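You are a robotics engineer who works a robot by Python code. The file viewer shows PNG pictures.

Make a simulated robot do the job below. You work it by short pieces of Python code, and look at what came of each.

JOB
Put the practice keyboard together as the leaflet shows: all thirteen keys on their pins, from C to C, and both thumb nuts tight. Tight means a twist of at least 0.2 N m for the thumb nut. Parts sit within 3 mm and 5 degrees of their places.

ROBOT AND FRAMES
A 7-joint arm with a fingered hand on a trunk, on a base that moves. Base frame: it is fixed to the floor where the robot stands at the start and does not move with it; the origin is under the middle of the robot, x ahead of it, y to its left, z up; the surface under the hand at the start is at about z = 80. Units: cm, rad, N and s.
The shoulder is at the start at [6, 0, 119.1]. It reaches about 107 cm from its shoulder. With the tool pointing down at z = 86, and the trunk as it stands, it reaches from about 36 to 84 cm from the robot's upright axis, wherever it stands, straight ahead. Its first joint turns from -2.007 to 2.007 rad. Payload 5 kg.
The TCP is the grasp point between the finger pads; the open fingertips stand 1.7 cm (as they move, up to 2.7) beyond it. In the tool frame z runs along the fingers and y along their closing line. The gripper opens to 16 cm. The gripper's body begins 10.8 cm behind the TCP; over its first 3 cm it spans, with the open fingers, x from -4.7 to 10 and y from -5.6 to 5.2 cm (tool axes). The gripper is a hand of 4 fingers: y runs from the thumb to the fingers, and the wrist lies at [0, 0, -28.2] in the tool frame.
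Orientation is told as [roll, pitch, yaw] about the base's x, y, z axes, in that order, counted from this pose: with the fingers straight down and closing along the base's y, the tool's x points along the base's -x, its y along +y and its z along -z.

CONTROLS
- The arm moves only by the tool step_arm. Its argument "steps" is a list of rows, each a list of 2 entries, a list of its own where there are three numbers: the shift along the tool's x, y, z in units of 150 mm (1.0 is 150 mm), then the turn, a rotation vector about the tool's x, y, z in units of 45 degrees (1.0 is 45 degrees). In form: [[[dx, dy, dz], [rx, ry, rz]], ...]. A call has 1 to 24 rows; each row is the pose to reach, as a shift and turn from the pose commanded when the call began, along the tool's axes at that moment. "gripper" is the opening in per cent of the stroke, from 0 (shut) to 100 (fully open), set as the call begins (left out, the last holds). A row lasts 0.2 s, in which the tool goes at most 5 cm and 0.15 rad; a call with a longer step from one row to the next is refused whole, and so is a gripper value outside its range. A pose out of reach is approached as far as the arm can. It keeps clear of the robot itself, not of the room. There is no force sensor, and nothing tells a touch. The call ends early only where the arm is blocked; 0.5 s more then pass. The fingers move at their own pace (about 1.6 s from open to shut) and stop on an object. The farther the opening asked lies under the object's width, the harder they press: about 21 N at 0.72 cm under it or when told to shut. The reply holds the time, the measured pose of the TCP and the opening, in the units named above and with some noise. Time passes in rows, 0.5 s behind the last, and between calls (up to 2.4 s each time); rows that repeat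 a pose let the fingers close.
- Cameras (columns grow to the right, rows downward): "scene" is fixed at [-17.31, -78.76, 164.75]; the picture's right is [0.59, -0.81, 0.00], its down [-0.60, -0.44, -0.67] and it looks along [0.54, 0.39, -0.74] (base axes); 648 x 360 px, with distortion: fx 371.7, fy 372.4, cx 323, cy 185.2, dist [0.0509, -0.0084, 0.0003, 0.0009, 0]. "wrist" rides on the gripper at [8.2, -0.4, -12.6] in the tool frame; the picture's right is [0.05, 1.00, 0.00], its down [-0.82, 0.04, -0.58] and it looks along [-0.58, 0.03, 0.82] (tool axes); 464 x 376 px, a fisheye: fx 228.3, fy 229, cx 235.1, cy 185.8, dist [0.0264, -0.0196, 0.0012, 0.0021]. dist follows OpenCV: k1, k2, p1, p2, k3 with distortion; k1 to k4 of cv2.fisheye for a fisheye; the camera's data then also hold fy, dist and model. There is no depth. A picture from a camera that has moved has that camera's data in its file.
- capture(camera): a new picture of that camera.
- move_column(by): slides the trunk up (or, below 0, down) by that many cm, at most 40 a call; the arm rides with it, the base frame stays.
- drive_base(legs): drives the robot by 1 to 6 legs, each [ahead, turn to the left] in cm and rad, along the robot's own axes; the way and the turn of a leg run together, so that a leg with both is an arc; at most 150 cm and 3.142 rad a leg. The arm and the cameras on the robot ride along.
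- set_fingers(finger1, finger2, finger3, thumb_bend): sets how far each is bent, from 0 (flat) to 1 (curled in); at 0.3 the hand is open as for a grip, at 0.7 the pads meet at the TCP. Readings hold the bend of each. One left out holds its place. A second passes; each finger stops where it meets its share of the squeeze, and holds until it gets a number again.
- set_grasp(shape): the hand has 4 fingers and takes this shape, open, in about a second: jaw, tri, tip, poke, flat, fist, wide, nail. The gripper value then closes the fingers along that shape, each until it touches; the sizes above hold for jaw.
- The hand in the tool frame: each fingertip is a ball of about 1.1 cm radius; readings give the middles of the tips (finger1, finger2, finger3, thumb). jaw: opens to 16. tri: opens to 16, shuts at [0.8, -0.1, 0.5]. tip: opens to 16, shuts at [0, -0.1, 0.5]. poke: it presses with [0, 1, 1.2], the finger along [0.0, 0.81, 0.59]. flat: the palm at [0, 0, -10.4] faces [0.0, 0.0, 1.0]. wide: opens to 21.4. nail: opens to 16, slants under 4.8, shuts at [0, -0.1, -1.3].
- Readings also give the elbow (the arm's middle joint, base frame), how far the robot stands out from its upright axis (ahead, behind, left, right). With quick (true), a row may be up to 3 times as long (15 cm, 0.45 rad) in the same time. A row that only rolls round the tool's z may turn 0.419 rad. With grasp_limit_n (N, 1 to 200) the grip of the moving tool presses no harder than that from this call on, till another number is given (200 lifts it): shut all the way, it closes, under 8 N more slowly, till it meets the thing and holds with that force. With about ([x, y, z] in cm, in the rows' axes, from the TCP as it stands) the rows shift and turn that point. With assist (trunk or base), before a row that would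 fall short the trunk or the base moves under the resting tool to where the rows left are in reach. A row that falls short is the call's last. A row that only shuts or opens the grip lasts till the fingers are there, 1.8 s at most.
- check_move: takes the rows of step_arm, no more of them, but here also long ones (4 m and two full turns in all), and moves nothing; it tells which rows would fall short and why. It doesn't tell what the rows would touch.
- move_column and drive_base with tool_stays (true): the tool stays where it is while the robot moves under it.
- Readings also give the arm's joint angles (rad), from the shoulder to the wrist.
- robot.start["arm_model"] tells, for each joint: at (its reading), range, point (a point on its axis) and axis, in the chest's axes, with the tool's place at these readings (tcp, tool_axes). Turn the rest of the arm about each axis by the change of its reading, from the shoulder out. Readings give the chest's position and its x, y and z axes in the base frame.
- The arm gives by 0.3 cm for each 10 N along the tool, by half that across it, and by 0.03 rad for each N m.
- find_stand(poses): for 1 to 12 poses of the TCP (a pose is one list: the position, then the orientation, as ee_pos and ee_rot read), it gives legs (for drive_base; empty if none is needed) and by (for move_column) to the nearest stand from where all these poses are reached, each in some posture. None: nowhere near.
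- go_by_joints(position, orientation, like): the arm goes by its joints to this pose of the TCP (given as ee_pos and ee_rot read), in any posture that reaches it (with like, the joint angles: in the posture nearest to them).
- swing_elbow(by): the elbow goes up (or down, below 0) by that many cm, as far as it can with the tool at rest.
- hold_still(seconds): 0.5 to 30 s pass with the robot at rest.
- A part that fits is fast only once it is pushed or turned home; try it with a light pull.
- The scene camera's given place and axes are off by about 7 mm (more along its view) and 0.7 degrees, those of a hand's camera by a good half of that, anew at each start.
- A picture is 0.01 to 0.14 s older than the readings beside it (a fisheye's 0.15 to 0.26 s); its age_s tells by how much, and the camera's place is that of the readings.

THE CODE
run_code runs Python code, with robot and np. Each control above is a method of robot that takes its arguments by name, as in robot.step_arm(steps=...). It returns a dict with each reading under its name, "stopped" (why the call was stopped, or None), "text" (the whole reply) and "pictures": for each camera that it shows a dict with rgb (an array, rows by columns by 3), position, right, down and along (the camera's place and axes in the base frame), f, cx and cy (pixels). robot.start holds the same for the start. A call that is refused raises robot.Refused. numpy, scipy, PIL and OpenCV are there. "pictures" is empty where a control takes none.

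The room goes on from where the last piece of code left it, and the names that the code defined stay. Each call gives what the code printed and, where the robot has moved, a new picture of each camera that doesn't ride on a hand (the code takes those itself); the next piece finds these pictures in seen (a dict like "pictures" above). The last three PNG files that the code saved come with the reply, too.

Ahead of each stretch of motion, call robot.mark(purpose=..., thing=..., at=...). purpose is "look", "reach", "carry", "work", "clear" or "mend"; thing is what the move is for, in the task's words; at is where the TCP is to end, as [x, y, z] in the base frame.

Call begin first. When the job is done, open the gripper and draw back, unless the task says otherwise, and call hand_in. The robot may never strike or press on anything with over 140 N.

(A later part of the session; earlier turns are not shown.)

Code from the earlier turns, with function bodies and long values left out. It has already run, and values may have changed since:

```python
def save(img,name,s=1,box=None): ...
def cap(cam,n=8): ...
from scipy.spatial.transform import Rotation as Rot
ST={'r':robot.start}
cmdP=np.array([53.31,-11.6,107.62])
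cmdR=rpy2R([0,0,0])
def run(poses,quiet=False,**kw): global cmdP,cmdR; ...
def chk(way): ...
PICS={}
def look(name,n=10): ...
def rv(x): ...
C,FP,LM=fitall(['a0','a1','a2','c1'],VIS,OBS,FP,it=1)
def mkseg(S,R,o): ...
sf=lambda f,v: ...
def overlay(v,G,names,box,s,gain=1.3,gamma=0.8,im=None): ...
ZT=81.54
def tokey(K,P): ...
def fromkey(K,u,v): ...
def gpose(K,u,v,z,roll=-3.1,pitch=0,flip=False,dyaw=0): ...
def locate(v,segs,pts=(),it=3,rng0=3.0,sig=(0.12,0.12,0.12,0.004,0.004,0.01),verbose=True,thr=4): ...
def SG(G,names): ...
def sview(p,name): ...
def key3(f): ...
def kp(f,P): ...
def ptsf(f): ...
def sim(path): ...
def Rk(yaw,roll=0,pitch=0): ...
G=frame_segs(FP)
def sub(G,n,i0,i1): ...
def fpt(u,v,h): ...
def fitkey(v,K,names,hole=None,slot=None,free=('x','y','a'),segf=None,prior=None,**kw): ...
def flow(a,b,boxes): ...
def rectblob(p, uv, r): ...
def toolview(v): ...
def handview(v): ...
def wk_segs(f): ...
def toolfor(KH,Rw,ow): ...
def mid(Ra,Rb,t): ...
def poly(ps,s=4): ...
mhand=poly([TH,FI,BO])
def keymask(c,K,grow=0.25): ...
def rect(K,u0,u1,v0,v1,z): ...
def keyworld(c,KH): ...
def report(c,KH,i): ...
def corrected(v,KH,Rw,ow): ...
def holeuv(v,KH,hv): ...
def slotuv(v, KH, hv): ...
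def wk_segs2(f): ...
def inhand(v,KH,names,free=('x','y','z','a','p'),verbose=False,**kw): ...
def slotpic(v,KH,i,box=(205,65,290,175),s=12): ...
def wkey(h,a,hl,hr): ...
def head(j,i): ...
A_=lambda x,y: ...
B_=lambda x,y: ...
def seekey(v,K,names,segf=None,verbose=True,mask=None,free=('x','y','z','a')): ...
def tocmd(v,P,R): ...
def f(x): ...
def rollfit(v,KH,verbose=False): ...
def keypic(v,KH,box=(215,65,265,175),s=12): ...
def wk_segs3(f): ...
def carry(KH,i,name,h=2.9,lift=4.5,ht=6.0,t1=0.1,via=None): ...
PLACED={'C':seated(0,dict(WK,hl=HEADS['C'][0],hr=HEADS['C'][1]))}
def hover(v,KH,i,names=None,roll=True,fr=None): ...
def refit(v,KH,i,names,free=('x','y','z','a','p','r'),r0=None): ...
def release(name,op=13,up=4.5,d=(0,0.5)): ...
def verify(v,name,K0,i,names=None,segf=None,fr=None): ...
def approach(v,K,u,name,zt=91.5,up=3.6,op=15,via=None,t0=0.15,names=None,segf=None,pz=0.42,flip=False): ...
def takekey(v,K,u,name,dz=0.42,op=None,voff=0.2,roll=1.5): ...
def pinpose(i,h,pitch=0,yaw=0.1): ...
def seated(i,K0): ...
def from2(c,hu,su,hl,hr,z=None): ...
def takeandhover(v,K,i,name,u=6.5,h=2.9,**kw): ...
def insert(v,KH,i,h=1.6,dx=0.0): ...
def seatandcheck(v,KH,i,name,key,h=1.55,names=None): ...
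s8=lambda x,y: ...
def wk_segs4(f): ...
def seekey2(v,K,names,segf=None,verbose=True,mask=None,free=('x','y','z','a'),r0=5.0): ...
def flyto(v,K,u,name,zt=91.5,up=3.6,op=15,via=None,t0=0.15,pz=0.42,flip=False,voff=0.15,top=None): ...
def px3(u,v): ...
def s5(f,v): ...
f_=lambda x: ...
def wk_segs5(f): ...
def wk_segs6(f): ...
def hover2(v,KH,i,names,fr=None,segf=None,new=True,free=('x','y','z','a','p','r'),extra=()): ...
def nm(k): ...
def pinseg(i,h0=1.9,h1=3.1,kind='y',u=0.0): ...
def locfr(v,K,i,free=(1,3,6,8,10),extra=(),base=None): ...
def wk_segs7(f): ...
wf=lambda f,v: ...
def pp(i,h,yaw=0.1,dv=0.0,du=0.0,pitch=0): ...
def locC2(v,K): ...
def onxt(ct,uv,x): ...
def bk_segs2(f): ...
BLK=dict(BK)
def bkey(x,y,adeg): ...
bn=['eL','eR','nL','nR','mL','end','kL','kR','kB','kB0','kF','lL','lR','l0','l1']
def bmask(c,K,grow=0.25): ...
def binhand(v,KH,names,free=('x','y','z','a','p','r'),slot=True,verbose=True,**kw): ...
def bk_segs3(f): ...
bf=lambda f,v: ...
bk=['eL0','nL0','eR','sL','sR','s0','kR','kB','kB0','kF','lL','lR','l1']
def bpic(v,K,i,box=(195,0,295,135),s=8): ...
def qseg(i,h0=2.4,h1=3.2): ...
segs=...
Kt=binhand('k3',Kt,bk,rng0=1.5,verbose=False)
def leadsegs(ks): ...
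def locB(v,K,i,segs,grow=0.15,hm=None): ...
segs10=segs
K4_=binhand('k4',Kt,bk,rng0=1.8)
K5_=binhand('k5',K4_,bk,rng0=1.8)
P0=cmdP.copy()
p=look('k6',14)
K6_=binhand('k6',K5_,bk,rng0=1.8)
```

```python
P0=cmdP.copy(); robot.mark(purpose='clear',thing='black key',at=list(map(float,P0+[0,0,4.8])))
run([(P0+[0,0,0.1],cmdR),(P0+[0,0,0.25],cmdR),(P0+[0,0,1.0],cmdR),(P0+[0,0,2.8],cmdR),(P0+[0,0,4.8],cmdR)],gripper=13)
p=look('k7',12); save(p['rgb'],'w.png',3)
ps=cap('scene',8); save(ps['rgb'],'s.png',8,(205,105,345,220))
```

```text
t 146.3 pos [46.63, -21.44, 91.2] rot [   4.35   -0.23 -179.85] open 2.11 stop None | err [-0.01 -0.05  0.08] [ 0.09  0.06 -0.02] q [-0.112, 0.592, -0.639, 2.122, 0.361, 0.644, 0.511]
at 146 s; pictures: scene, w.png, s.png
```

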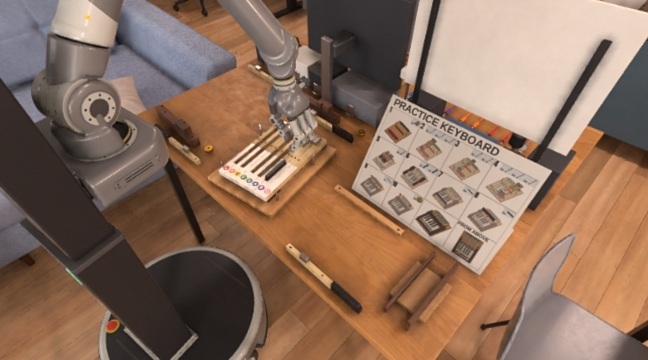

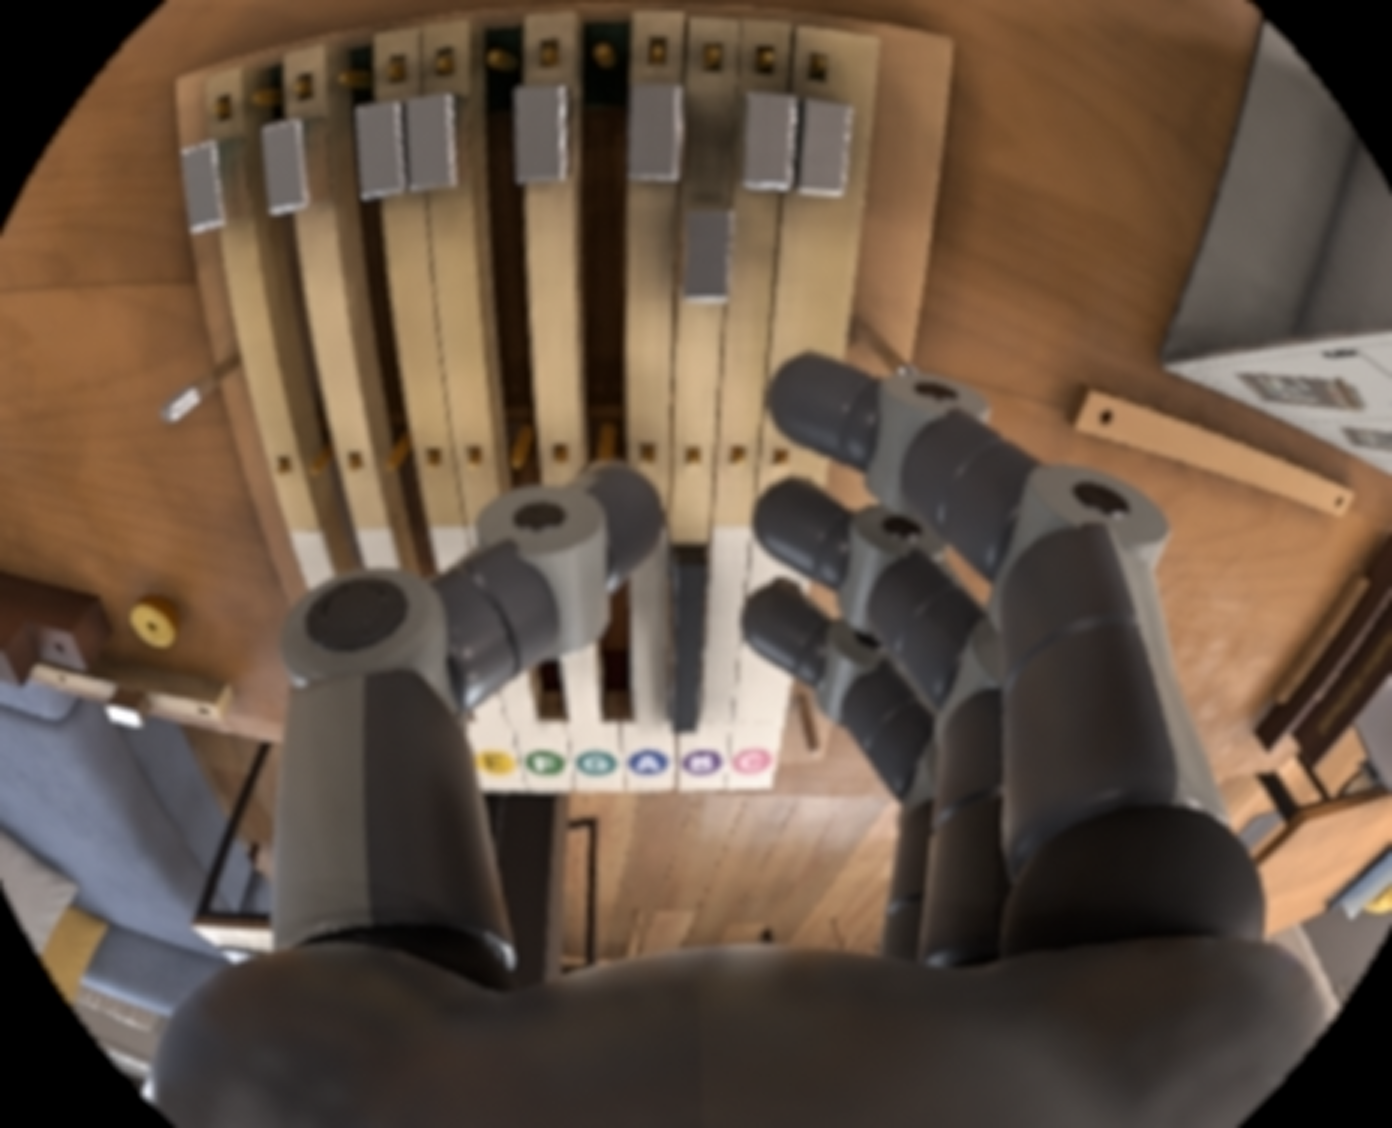

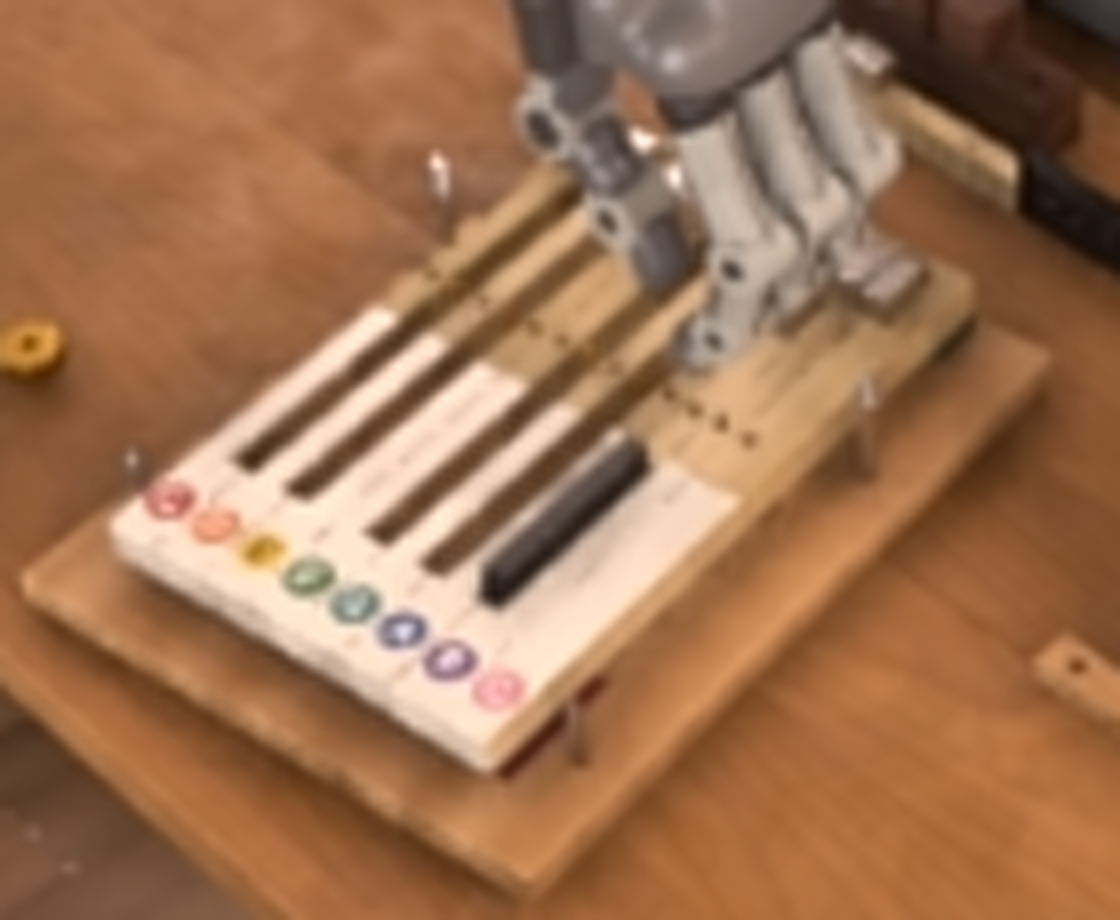

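```python
BIAS=np.array([0.0,0.22,0.07]); BPL={}
def bseated(i):
    K=dict(BLK); Rw,ow=pinpose(i,0,yaw=0); K.update(x=ow[0],y=ow[1],z=ow[2],a=FP['a'],p=0,r=0); return K
BPL[10]=bseated(10)
KB3=bkey(19.23,-52.10,np.degrees(np.arctan2(11.64,1.63)))
P,R=gpose(KB3,1.35,0.15,ZT+0.42,roll=0.5,dyaw=-0.7)
chk([((P+cmdP)/2+[0,0,5],mid(cmdR,R,0.5)),(P+[0,0,6],R),(P,R)])
flyto('l1',KB3,1.35,'black key',op=14)
K=seekey('l1',KB3,['eL','eR','nL','nR','mL','kL','kR','kB0','kF'],segf=bf)
save(overlay('l1',bf(K,0),bn,(150,0,400,330),4),'k.png')
```

```text
every row is in reach
fingertips at the last pose, as now bent (base frame): [[21.8, -48.1, 81.5], [21.2, -51.0, 81.5], [20.8, -54.0, 81.5], [17.0, -50.4, 81.7]]
t 149.4 pos [19.33, -50.8, 85.65] rot [ -0.69   0.11 -98.89] open 2.27 stop None | err [ 0.06 -0.06  0.09] [ 0.14  0.17 -0.22] q [1.189, 0.738, -0.148, 1.862, 0.003, 0.649, -1.454]
l1  eL 0.08/0.12(8) eR -0.12/0.07(8) nL 0.13/0.06(3) nR -0.00/0.13(3) mL -0.03/0.07(4) kL -0.38/0.78(7) kR 0.15/0.34(8) kB0 0.01/0.05(3) kF -0.07/0.09(3)
{'x': (19.443, 0.006), 'y': (-52.403, 0.012), 'z': (81.519, 0.02), 'a': (1.427, 0.001)}
moved by [ 0.21 -0.3  -0.02] -0.24 holes apart 11.7
at 149 s; pictures: scene, w.png, k.png
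```

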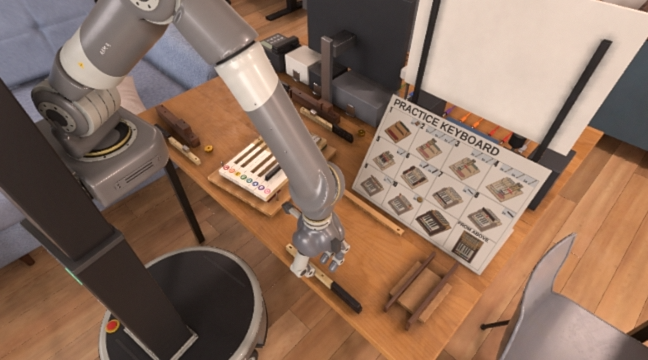

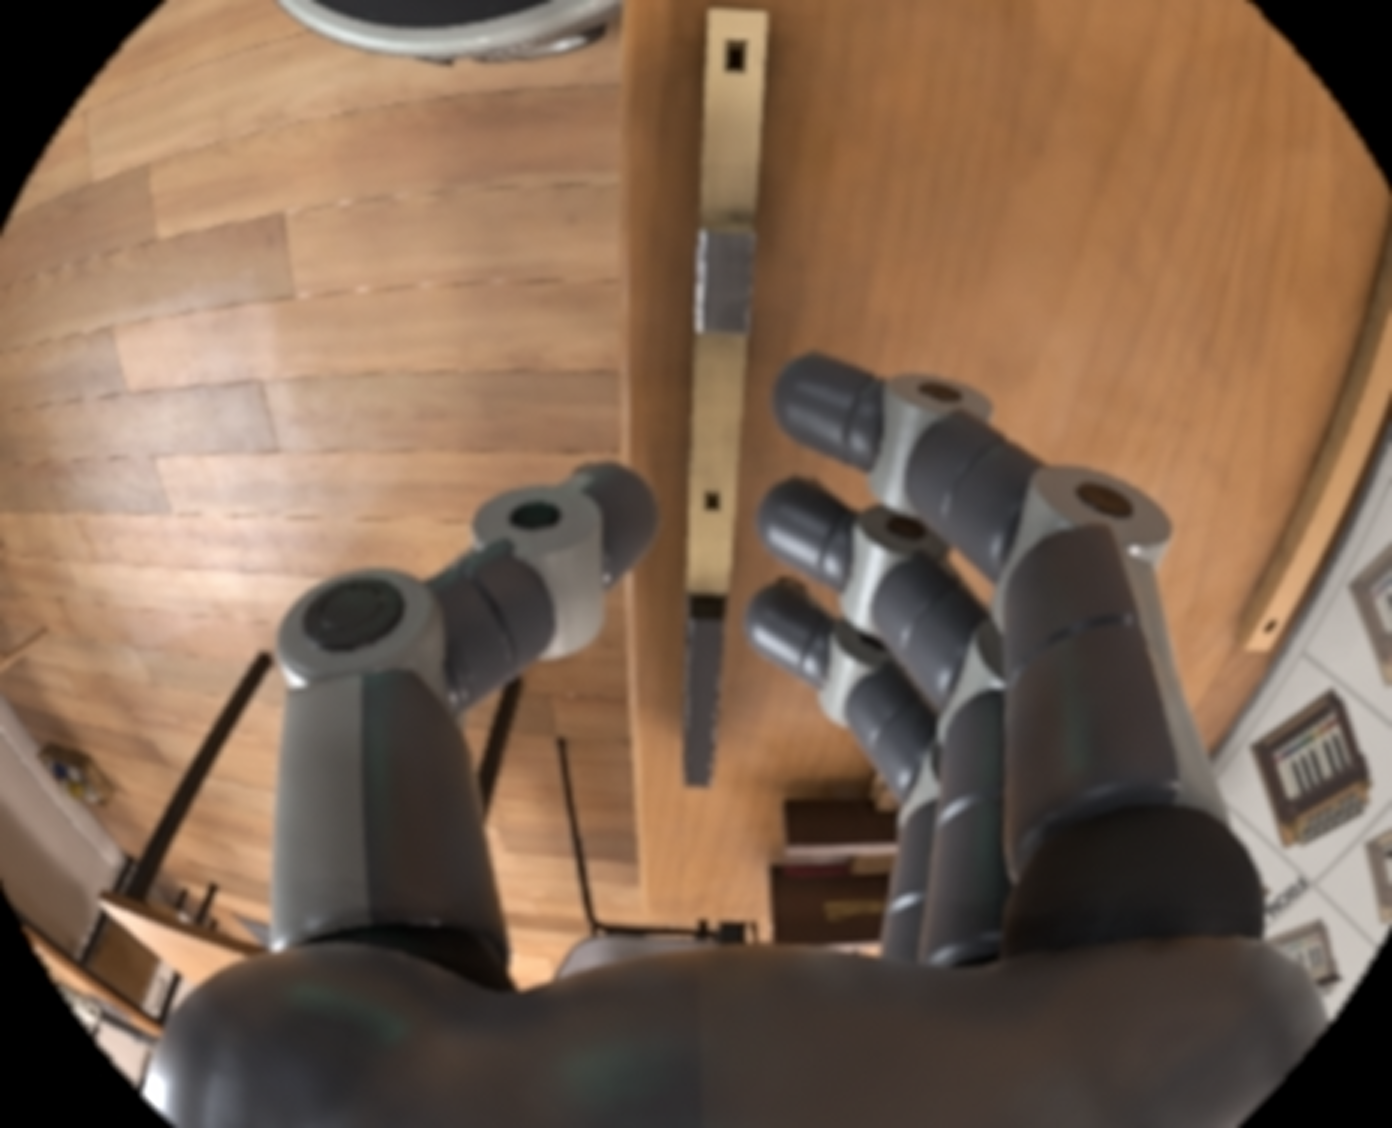

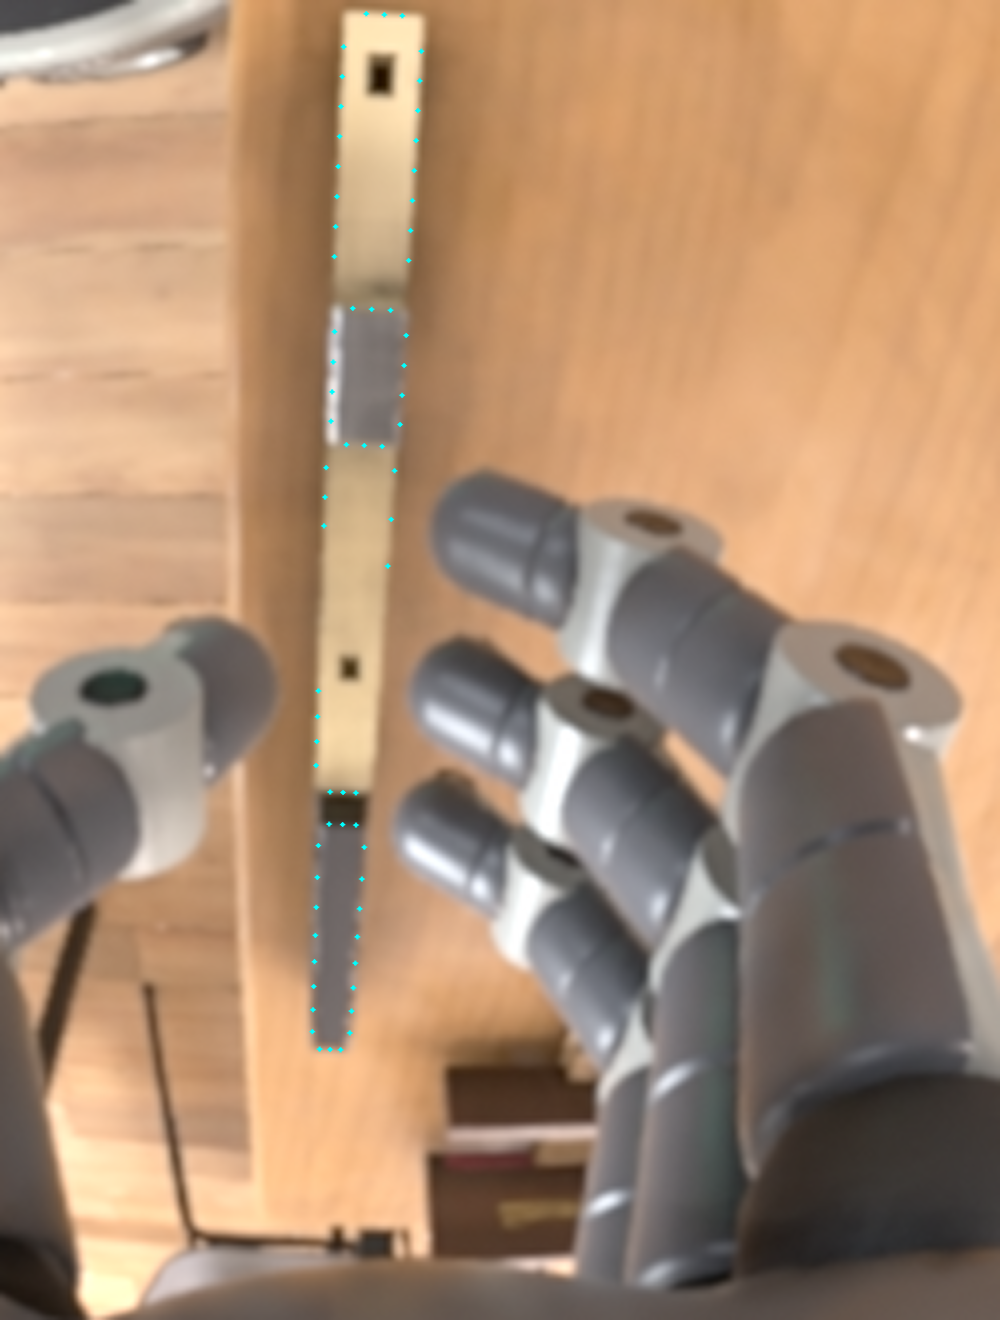

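```python
def bsegs(i):
    S=[sub(G,'bR',12,24),sub(G,'bL',14,24),sub(G,'dR',0,4),sub(G,'sL',3,6)]
    for j,h0,q0 in ((1,2.5,2.6),(3,2.4,2.4),(6,2.0,1.6)):
        if j not in BPL and j!=i: S+=[pinseg(j,h0),qseg(j,q0)]
    return S+[(k+'F',)+wf(PLACED[k],0)['F'] for k in PLACED]
def btake(v,K,i,u=1.35,dz=0.46,h=4.0,**kw):
    KH=takekey(v+'1',K,u,'black key',dz=dz)
    p=look(v+'2',10); KH['y']=-0.1; KH['r']=np.radians(3)
    KH=binhand(v+'2',KH,['eR','sL','sR','s0','kR','kB','kB0','kF','lL','lR','l1'],rng0=3.5,it=4)
    assert abs(KH['z']+0.42)<0.3 and abs(KH['r'])<0.15 and 0.5<ST['r']['opening']<1.2
    KH['r']=0.5*(KH['r']+np.radians(4)); KH['a']=0.5*(KH['a']+0.013); KH['p']+=0.003
    r=carry(KH,i,'black key',h=h,ht=6.0,**kw)
    p=look(v+'3',14); save(p['rgb'],'w.png',3)
    KH=binhand(v+'3',KH,bk,rng0=3.0,it=4); locB(v+'3',KH,i,bsegs(i)); save(bpic(v+'3',KH,i),'k.png')
    return KH
KH=btake('l',K,8)
```

```text
t 152.2 pos [19.3, -50.77, 82.07] rot [ -1.49   0.11 -98.61] open 0.96 stop None | err [-0.07  0.16  0.1 ] [0.25 0.14 0.08] q [1.187, 0.815, -0.143, 1.838, 0.017, 0.593, -1.436]
[0.68, 0.68, 0.68, 0.67] [[2.99, 1.37, 0.6], [0.05, 1.45, 0.53], [-2.98, 1.52, 0.57], [-0.05, -1.58, 0.3]]
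l2h  eR -0.02/0.09(8) sL 0.41/0.17(3) sR -0.25/0.16(3) s0 -0.20/0.09(2) kR 0.01/0.29(7) kB 0.21/0.06(3) kB0 -0.14/0.12(3) kF 0.11/0.09(3) lL -0.69/0.09(4) lR 0.74/0.14(4) l1 0.36/0.31(3)
{'x': (-1.492, 0.011), 'y': (-0.152, 0.008), 'z': (-0.42, 0.021), 'a': (0.006, 0.001), 'p': (-0.003, 0.002), 'r': (0.072, 0.01)}
in hand {'x': -1.492, 'y': -0.152, 'z': -0.42} [ 4.11 -0.16  0.37]
t 156.0 pos [46.85, -18.55, 88.79] rot [ 4.0100e+00 -1.7000e-01 -1.7951e+02] open 0.93 stop None | err [0.06 0.09 0.03] [0.04 0.23 0.33] q [-0.113, 0.614, -0.571, 2.149, 0.401, 0.574, 0.56]
l3h  eL0 -0.05/0.22(8) nL0 -0.28/0.31(4) eR 0.23/0.13(8) sL 0.64/0.08(2) sR -0.22/0.09(3) s0 -0.03/0.03(2) kR 0.35/0.37(6) kB 0.42/0.02(3) kB0 -0.09/0.03(3) kF -0.07/0.04(3) lL -0.29/0.24(4) lR -0.18/0.21(3) l1 -0.03/0.15(2)
{'x': (-1.479, 0.009), 'y': (-0.164, 0.007), 'z': (-0.471, 0.016), 'a': (0.006, 0.001), 'p': (0.004, 0.002), 'r': (0.053, 0.003)}
in hand {'x': -1.479, 'y': -0.164, 'z': -0.471} [3.01 0.21 0.36]
 bR 0.12/0.21(9) bL -0.03/0.25(10) dR - sL 0.77/0.01(2) P1 -0.07/0.07(5) Q1 -0.34/0.65(5) P3 0.14/0.04(5) Q3 -0.34/0.79(3) P6 - Q6 0.11/0.18(5) CF - DF - EF 0.16/0.07(4) FF -0.41/0.07(4) GF -0.17/0.04(3) AF -0.23/0.00(1) BF 0.19/0.05(4) C2F 0.50/0.08(4)
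l3 true-cmd [-0.     0.377 -0.041] [ 0.06 -0.09  0.1 ] true-read [-0.044  0.268 -0.073] [ 0.02 -0.31 -0.24] sd [0.042 0.013 0.017] [0.09 0.07 0.16]
hole-pin [0.013 0.098 3.836] slot-pin [0.012 0.095 3.816] rpy [-0.98  0.1  -0.01]
at 156 s; pictures: scene, w.png, k.png
```

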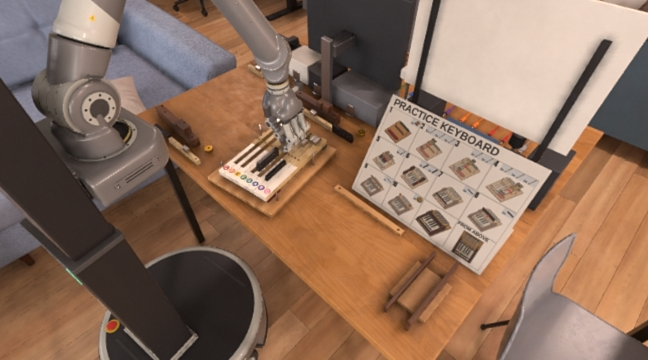

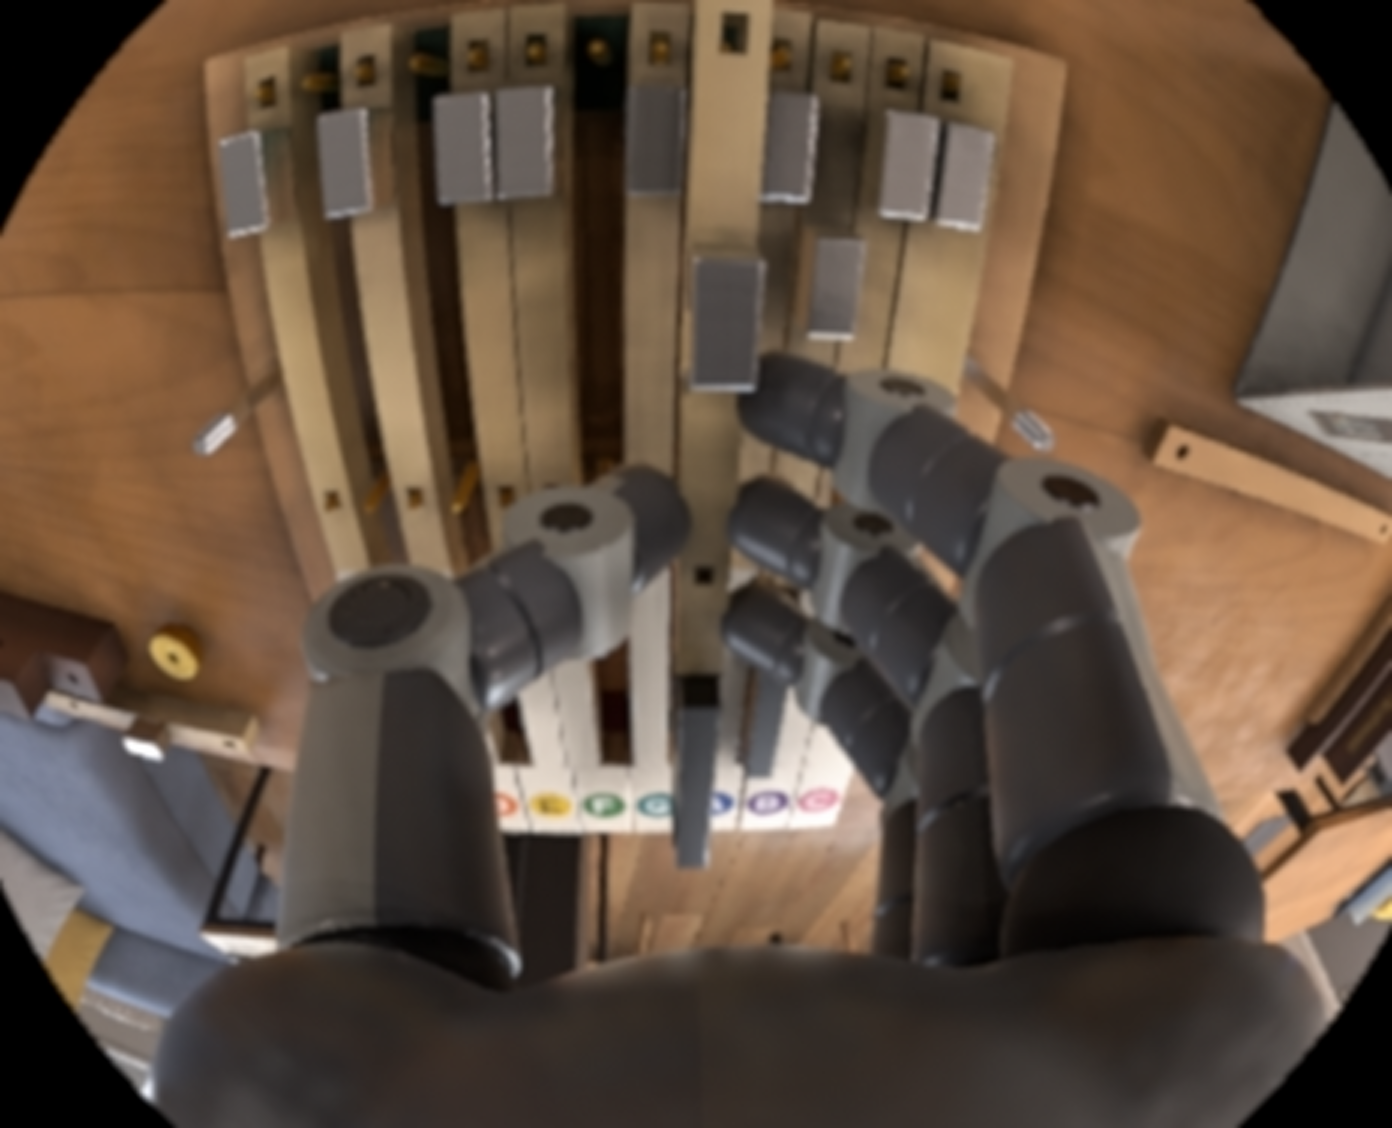

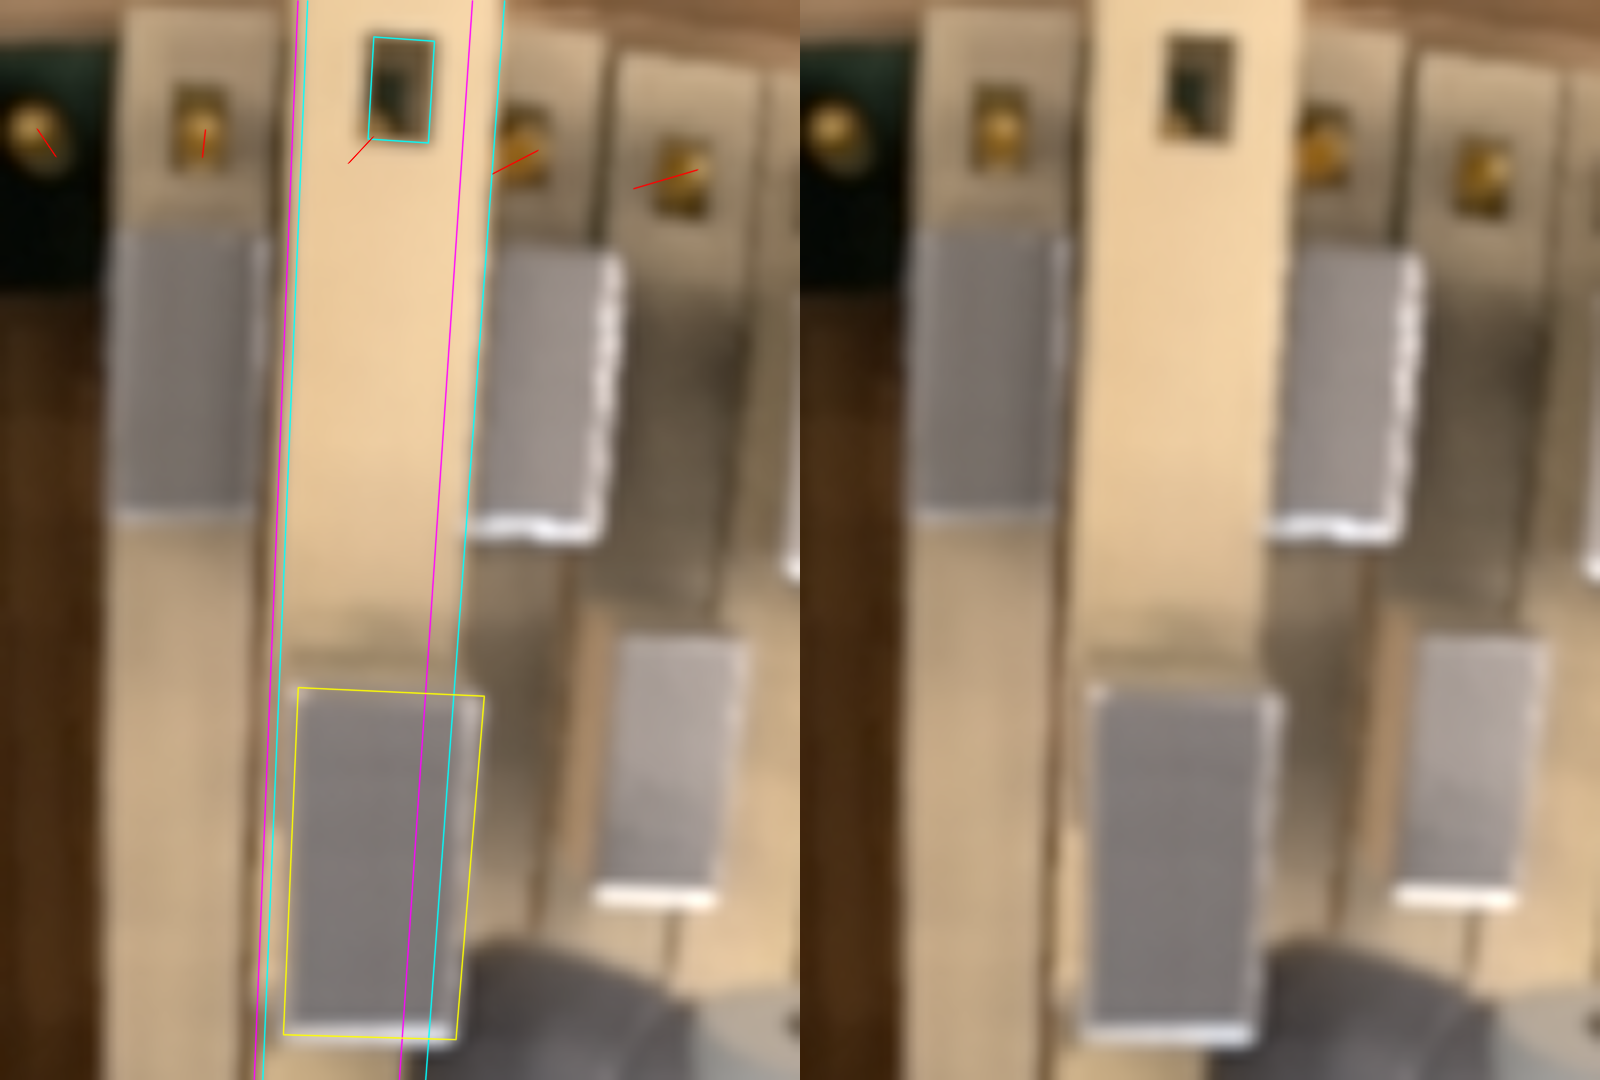

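```python
KH['r']=np.radians(3.4)
run([corrected('l3',KH,*pp(8,x,0.05,0.03)) for x in (3.72,3.3,2.75)])
p=look('l4',14); K4_=binhand('l4',KH,bk,rng0=1.8); a,b=locB('l4',K4_,8,bsegs(8)+[sub(G,'sR',1,5)])
save(bpic('l4',K4_,8),'k.png')
```

```text
t 157.0 pos [46.85, -18.8, 87.82] rot [   3.72    0.57 -179.62] open 0.96 stop None | err [ 0.07 -0.05  0.15] [-0.26 -0.43  0.16] q [-0.077, 0.627, -0.538, 2.152, 0.438, 0.541, 0.536]
l4h  eL0 0.09/0.09(8) nL0 -0.28/0.46(4) eR -0.12/0.15(8) sL 0.83/0.05(3) sR -0.35/0.24(3) s0 0.19/0.15(2) kR 0.29/0.49(6) kB 0.00/0.03(3) kB0 -0.18/0.02(3) kF - lL -0.21/0.31(2) lR 0.09/0.29(4) l1 -0.22/0.01(2)
{'x': (-1.428, 0.011), 'y': (-0.151, 0.008), 'z': (-0.549, 0.02), 'a': (0.006, 0.001), 'p': (-0.007, 0.004), 'r': (0.069, 0.003)}
in hand {'x': -1.428, 'y': -0.151, 'z': -0.549} [ 3.93 -0.39  0.33]
 bR 0.05/0.14(9) bL -0.06/0.29(10) dR - sL 0.27/0.15(2) P1 -0.21/0.08(5) Q1 -0.65/0.65(5) P3 0.31/0.09(5) Q3 -0.20/0.81(5) P6 - Q6 0.20/0.57(4) CF - DF - EF 0.24/0.06(4) FF -0.36/0.09(4) GF -0.27/0.04(3) AF -0.41/0.00(1) BF 0.11/0.10(4) C2F 0.49/0.13(4) sR -0.03/0.09(4)
l4 true-cmd [0.099 0.152 0.237] [-0.05 -0.55  0.13] true-read [0.051 0.187 0.045] [ 0.21 -0.12 -0.02] sd [0.014 0.019 0.014] [0.1  0.06 0.07]
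hole-pin [ 0.186 -0.187  2.939] slot-pin [ 0.184 -0.167  3.157] rpy [ 0.42 -1.06  0.1 ]
at 157 s; pictures: scene, k.png
```

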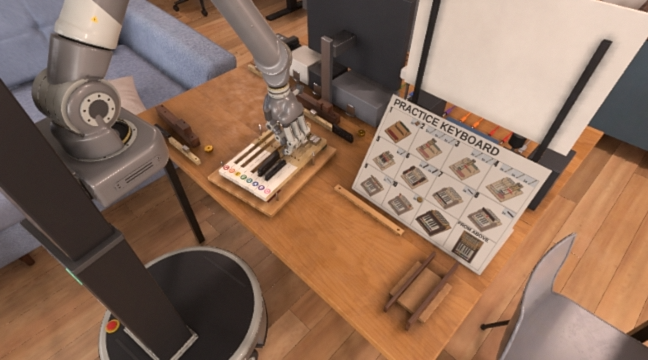

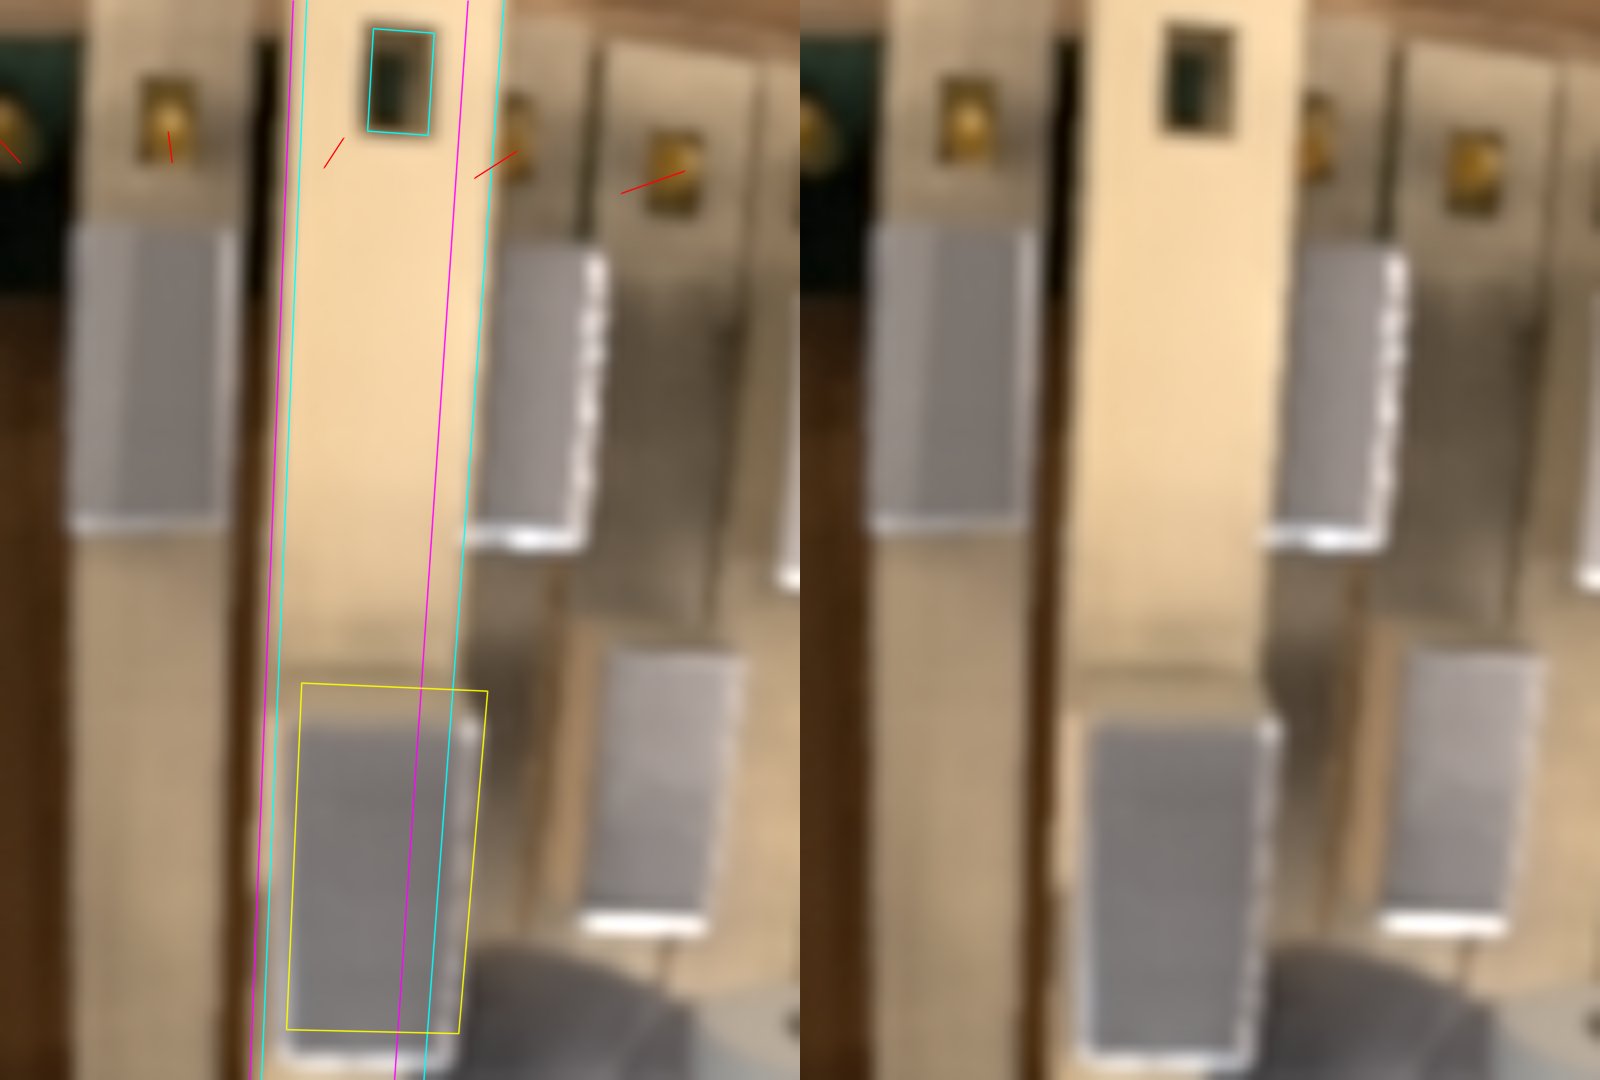

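```python
Kx=dict(KH); Kx['p']=-0.06
Kx=binhand('l4',Kx,bk+['l0'],rng0=3.5,it=5); report(C['l4'],Kx,8)
Rw,ow=keyworld(C['l4'],Kx); print('front bottom h',(ow+Rw@[-12.3,0,-1.8])[2]-FP['z']-1.09,'at lead',(ow+Rw@[8.4,0,-1.8])[2]-FP['z']-1.09)
save(bpic('l4',Kx,8),'k.png'); save(PICS['l4']['rgb'],'w.png',3)
```

```text
l4h  eL0 -0.06/0.11(8) nL0 0.02/0.49(4) eR 0.16/0.04(7) sL 0.30/0.05(3) sR -0.45/0.25(3) s0 -0.11/0.16(2) kR 0.20/0.65(7) kB -0.08/0.02(3) kB0 0.15/0.04(3) kF 0.09/0.03(3) lL 0.11/0.71(3) lR -0.21/0.08(4) l1 0.22/0.25(3) l0 -0.01/0.11(3)
{'x': (-1.501, 0.01), 'y': (-0.151, 0.009), 'z': (-0.484, 0.018), 'a': (0.009, 0.001), 'p': (-0.058, 0.002), 'r': (0.048, 0.003)}
in hand {'x': -1.501, 'y': -0.151, 'z': -0.484} [ 2.77 -3.33  0.51]
hole-pin [ 0.204 -0.218  3.007] slot-pin [ 0.175 -0.124  3.821] rpy [-0.74 -3.99  0.43]
front bottom h 2.1526692857623324 at lead 3.591195325700628
at 157 s; pictures: k.png, w.png
```

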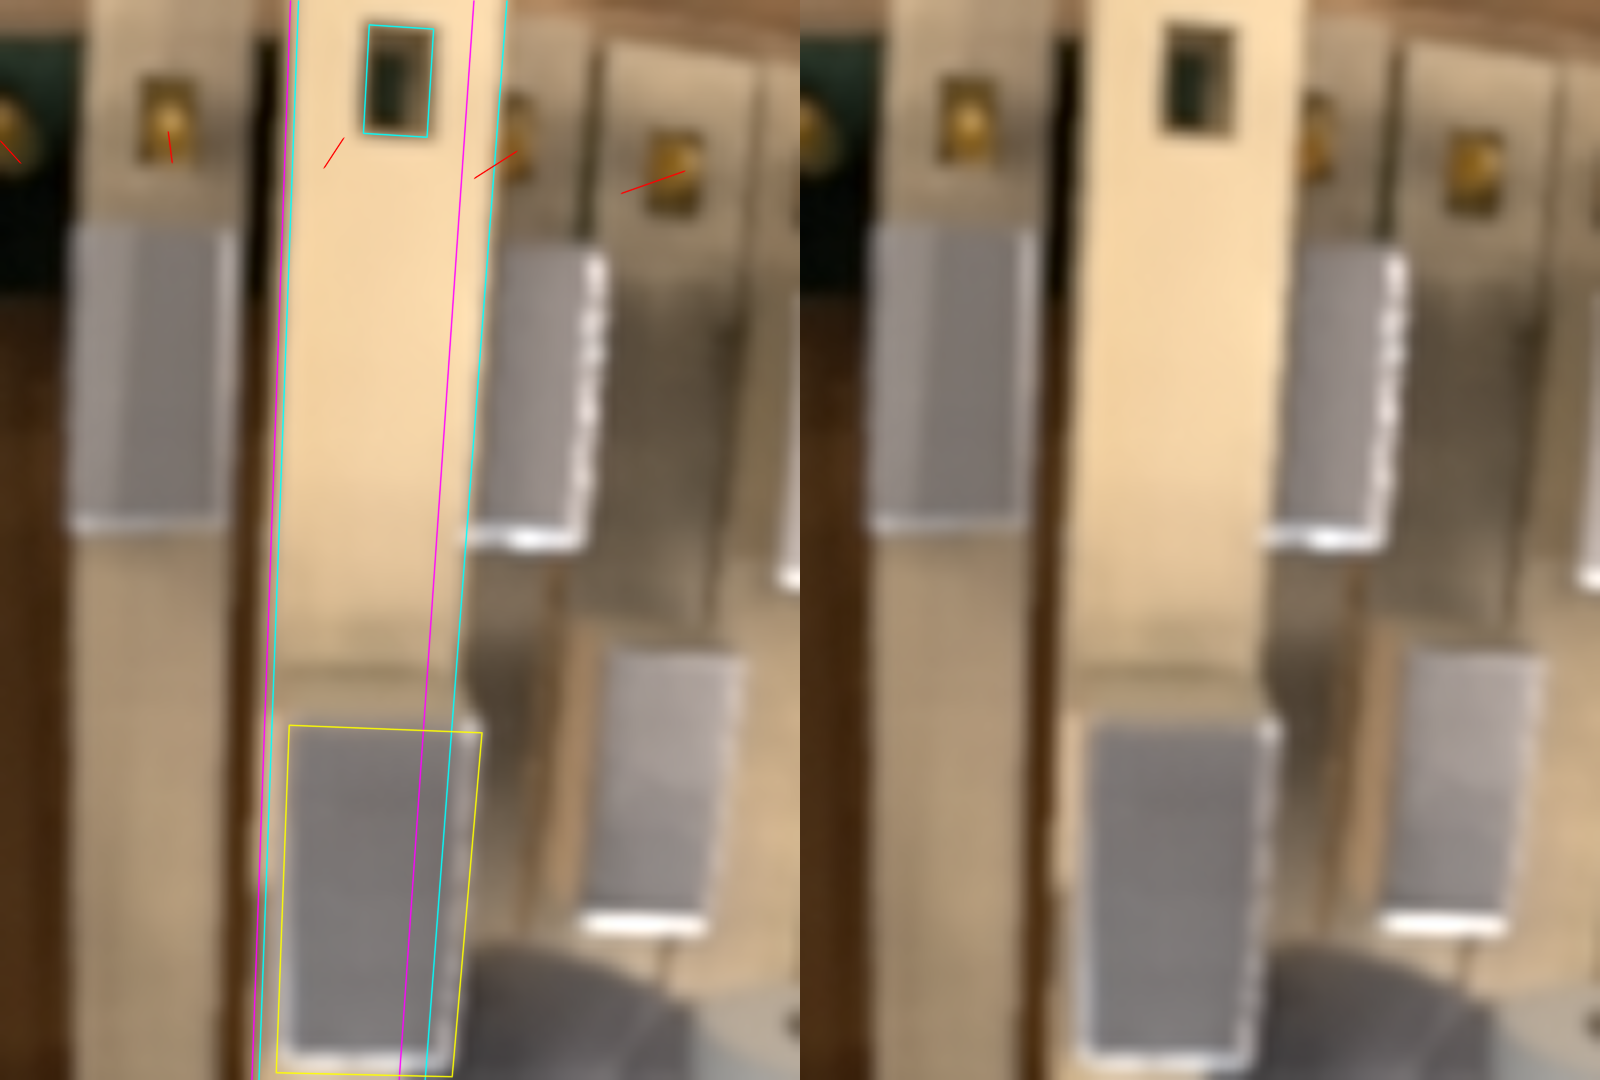

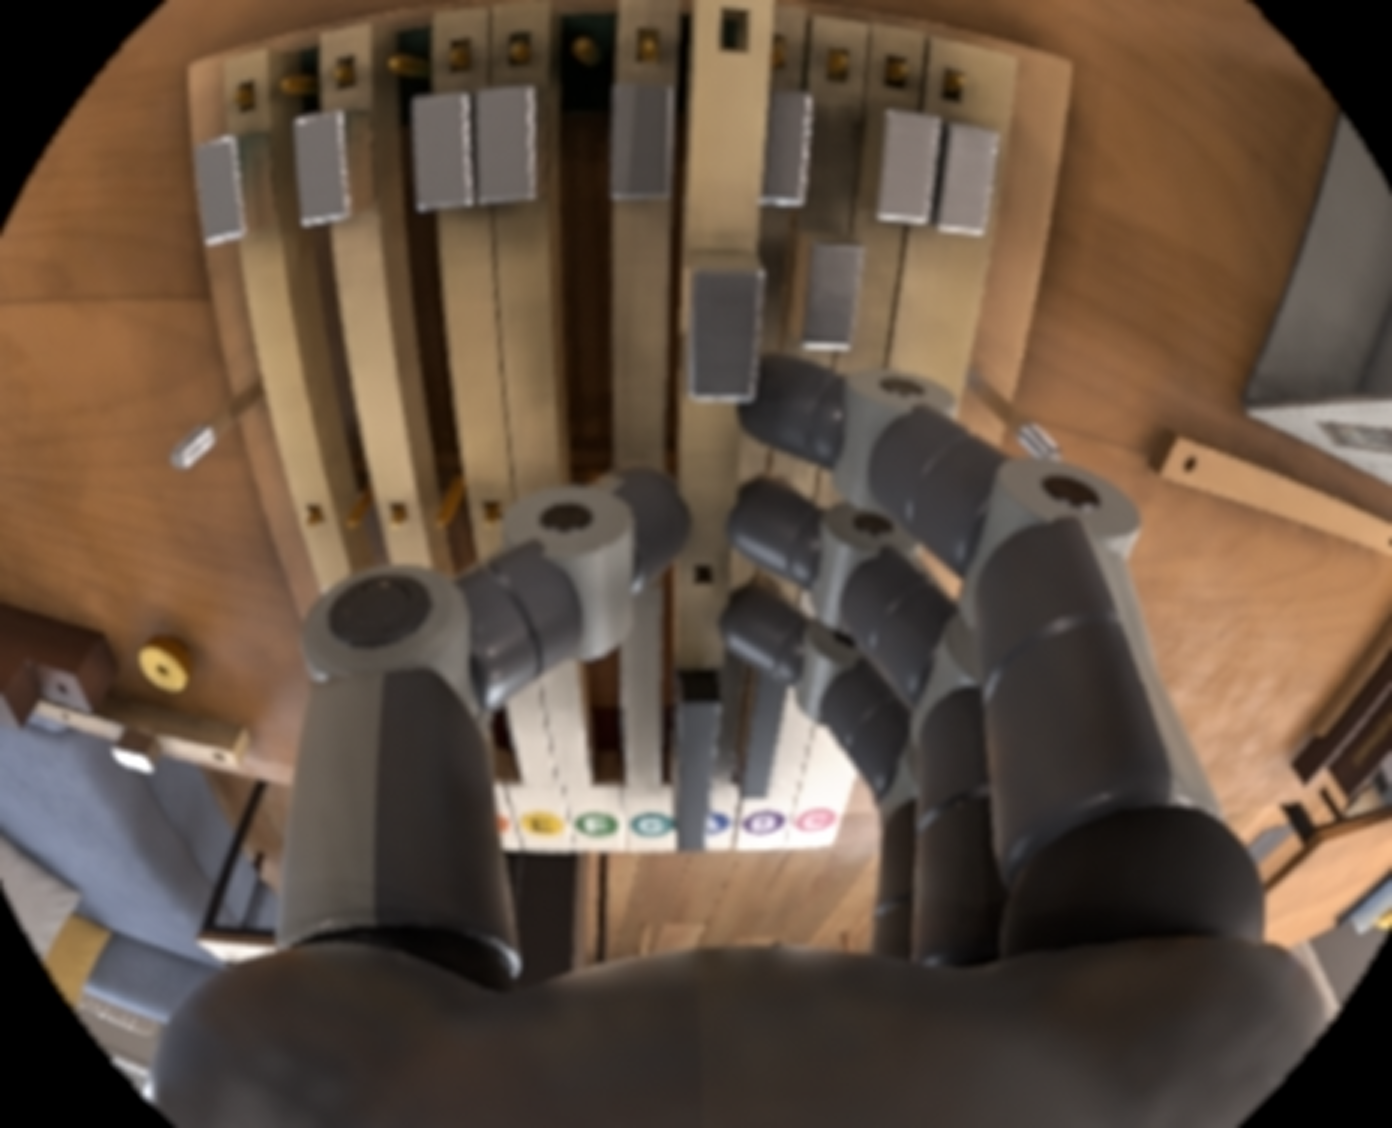

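```python
def aim(v,KH,Rw,ow,k=0.35,B=np.array([0.02,0.2,0.1])):
    """command for a wanted key pose; the hand's error is taken partly as measured, partly as usual"""
    c=C[v]; p=PICS[v]; P,R=toolfor(KH,Rw,ow); e=c['tP']-p['cP']; er=Rot.from_matrix(c['tR']@p['cR'].T).as_rotvec()
    Br=np.radians([0.15,-0.1,-0.1])
    return P-(B+k*(e-B)), rv(-(Br+k*(er-Br)))@R
robot.mark(purpose='mend',thing='black key',at=list(map(float,cmdP+[-0.1,0.2,0])))
Kq=dict(KH); Kq['p']=-0.005
P,R=aim('l4',Kq,*pp(8,3.15,0.05,0.0)); print(P-cmdP)
run([(P,R)])
p=look('l5',14); Kq['p']=-0.02; K5_=binhand('l5',Kq,bk+['l0'],rng0=4,it=5); a,b=locB('l5',K5_,8,bsegs(8)+[sub(G,'sR',1,5)])
save(bpic('l5',K5_,8),'k.png')
```

```text
[-0.04350501  0.16308394  0.19795386]
t 157.6 pos [46.83, -18.57, 87.9] rot [   3.61   -0.29 -179.68] open 0.95 stop None | err [0.1  0.02 0.03] [-0.13 -0.24  0.02] q [-0.091, 0.634, -0.55, 2.142, 0.421, 0.565, 0.548]
l5h  eL0 -0.17/0.31(8) nL0 -0.29/0.49(4) eR 0.28/0.22(8) sL 0.66/0.22(3) sR -0.26/0.08(3) s0 -0.01/0.13(2) kR 0.36/0.27(4) kB 0.19/0.02(3) kB0 0.08/0.02(3) kF -0.13/0.15(3) lL -0.30/0.69(4) lR -0.27/0.29(4) l1 -0.13/0.20(3) l0 0.12/0.11(3)
{'x': (-1.502, 0.01), 'y': (-0.161, 0.008), 'z': (-0.516, 0.017), 'a': (0.005, 0.001), 'p': (-0.041, 0.002), 'r': (0.052, 0.004)}
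in hand {'x': -1.502, 'y': -0.161, 'z': -0.516} [ 2.95 -2.38  0.27]
 bR 0.04/0.14(9) bL -0.06/0.23(10) dR - sL 0.23/0.09(2) P1 -0.25/0.14(5) Q1 -0.42/0.46(5) P3 0.27/0.14(5) Q3 -0.03/0.54(5) P6 - Q6 0.18/0.69(5) CF - DF - EF 0.38/0.09(4) FF -0.27/0.10(4) GF -0.12/0.03(3) AF -0.49/0.01(2) BF 0.06/0.03(4) C2F 0.41/0.07(4) sR 0.02/0.16(4)
l5 true-cmd [ 0.118  0.235 -0.051] [ 0.08 -0.63 -0.05] true-read [ 0.056  0.188 -0.106] [ 0.2  -0.4  -0.07] sd [0.014 0.016 0.013] [0.09 0.05 0.06]
hole-pin [0.128 0.029 2.898] slot-pin [0.117 0.04  3.402] rpy [-0.46 -2.47  0.04]
at 158 s; pictures: scene, k.png
```

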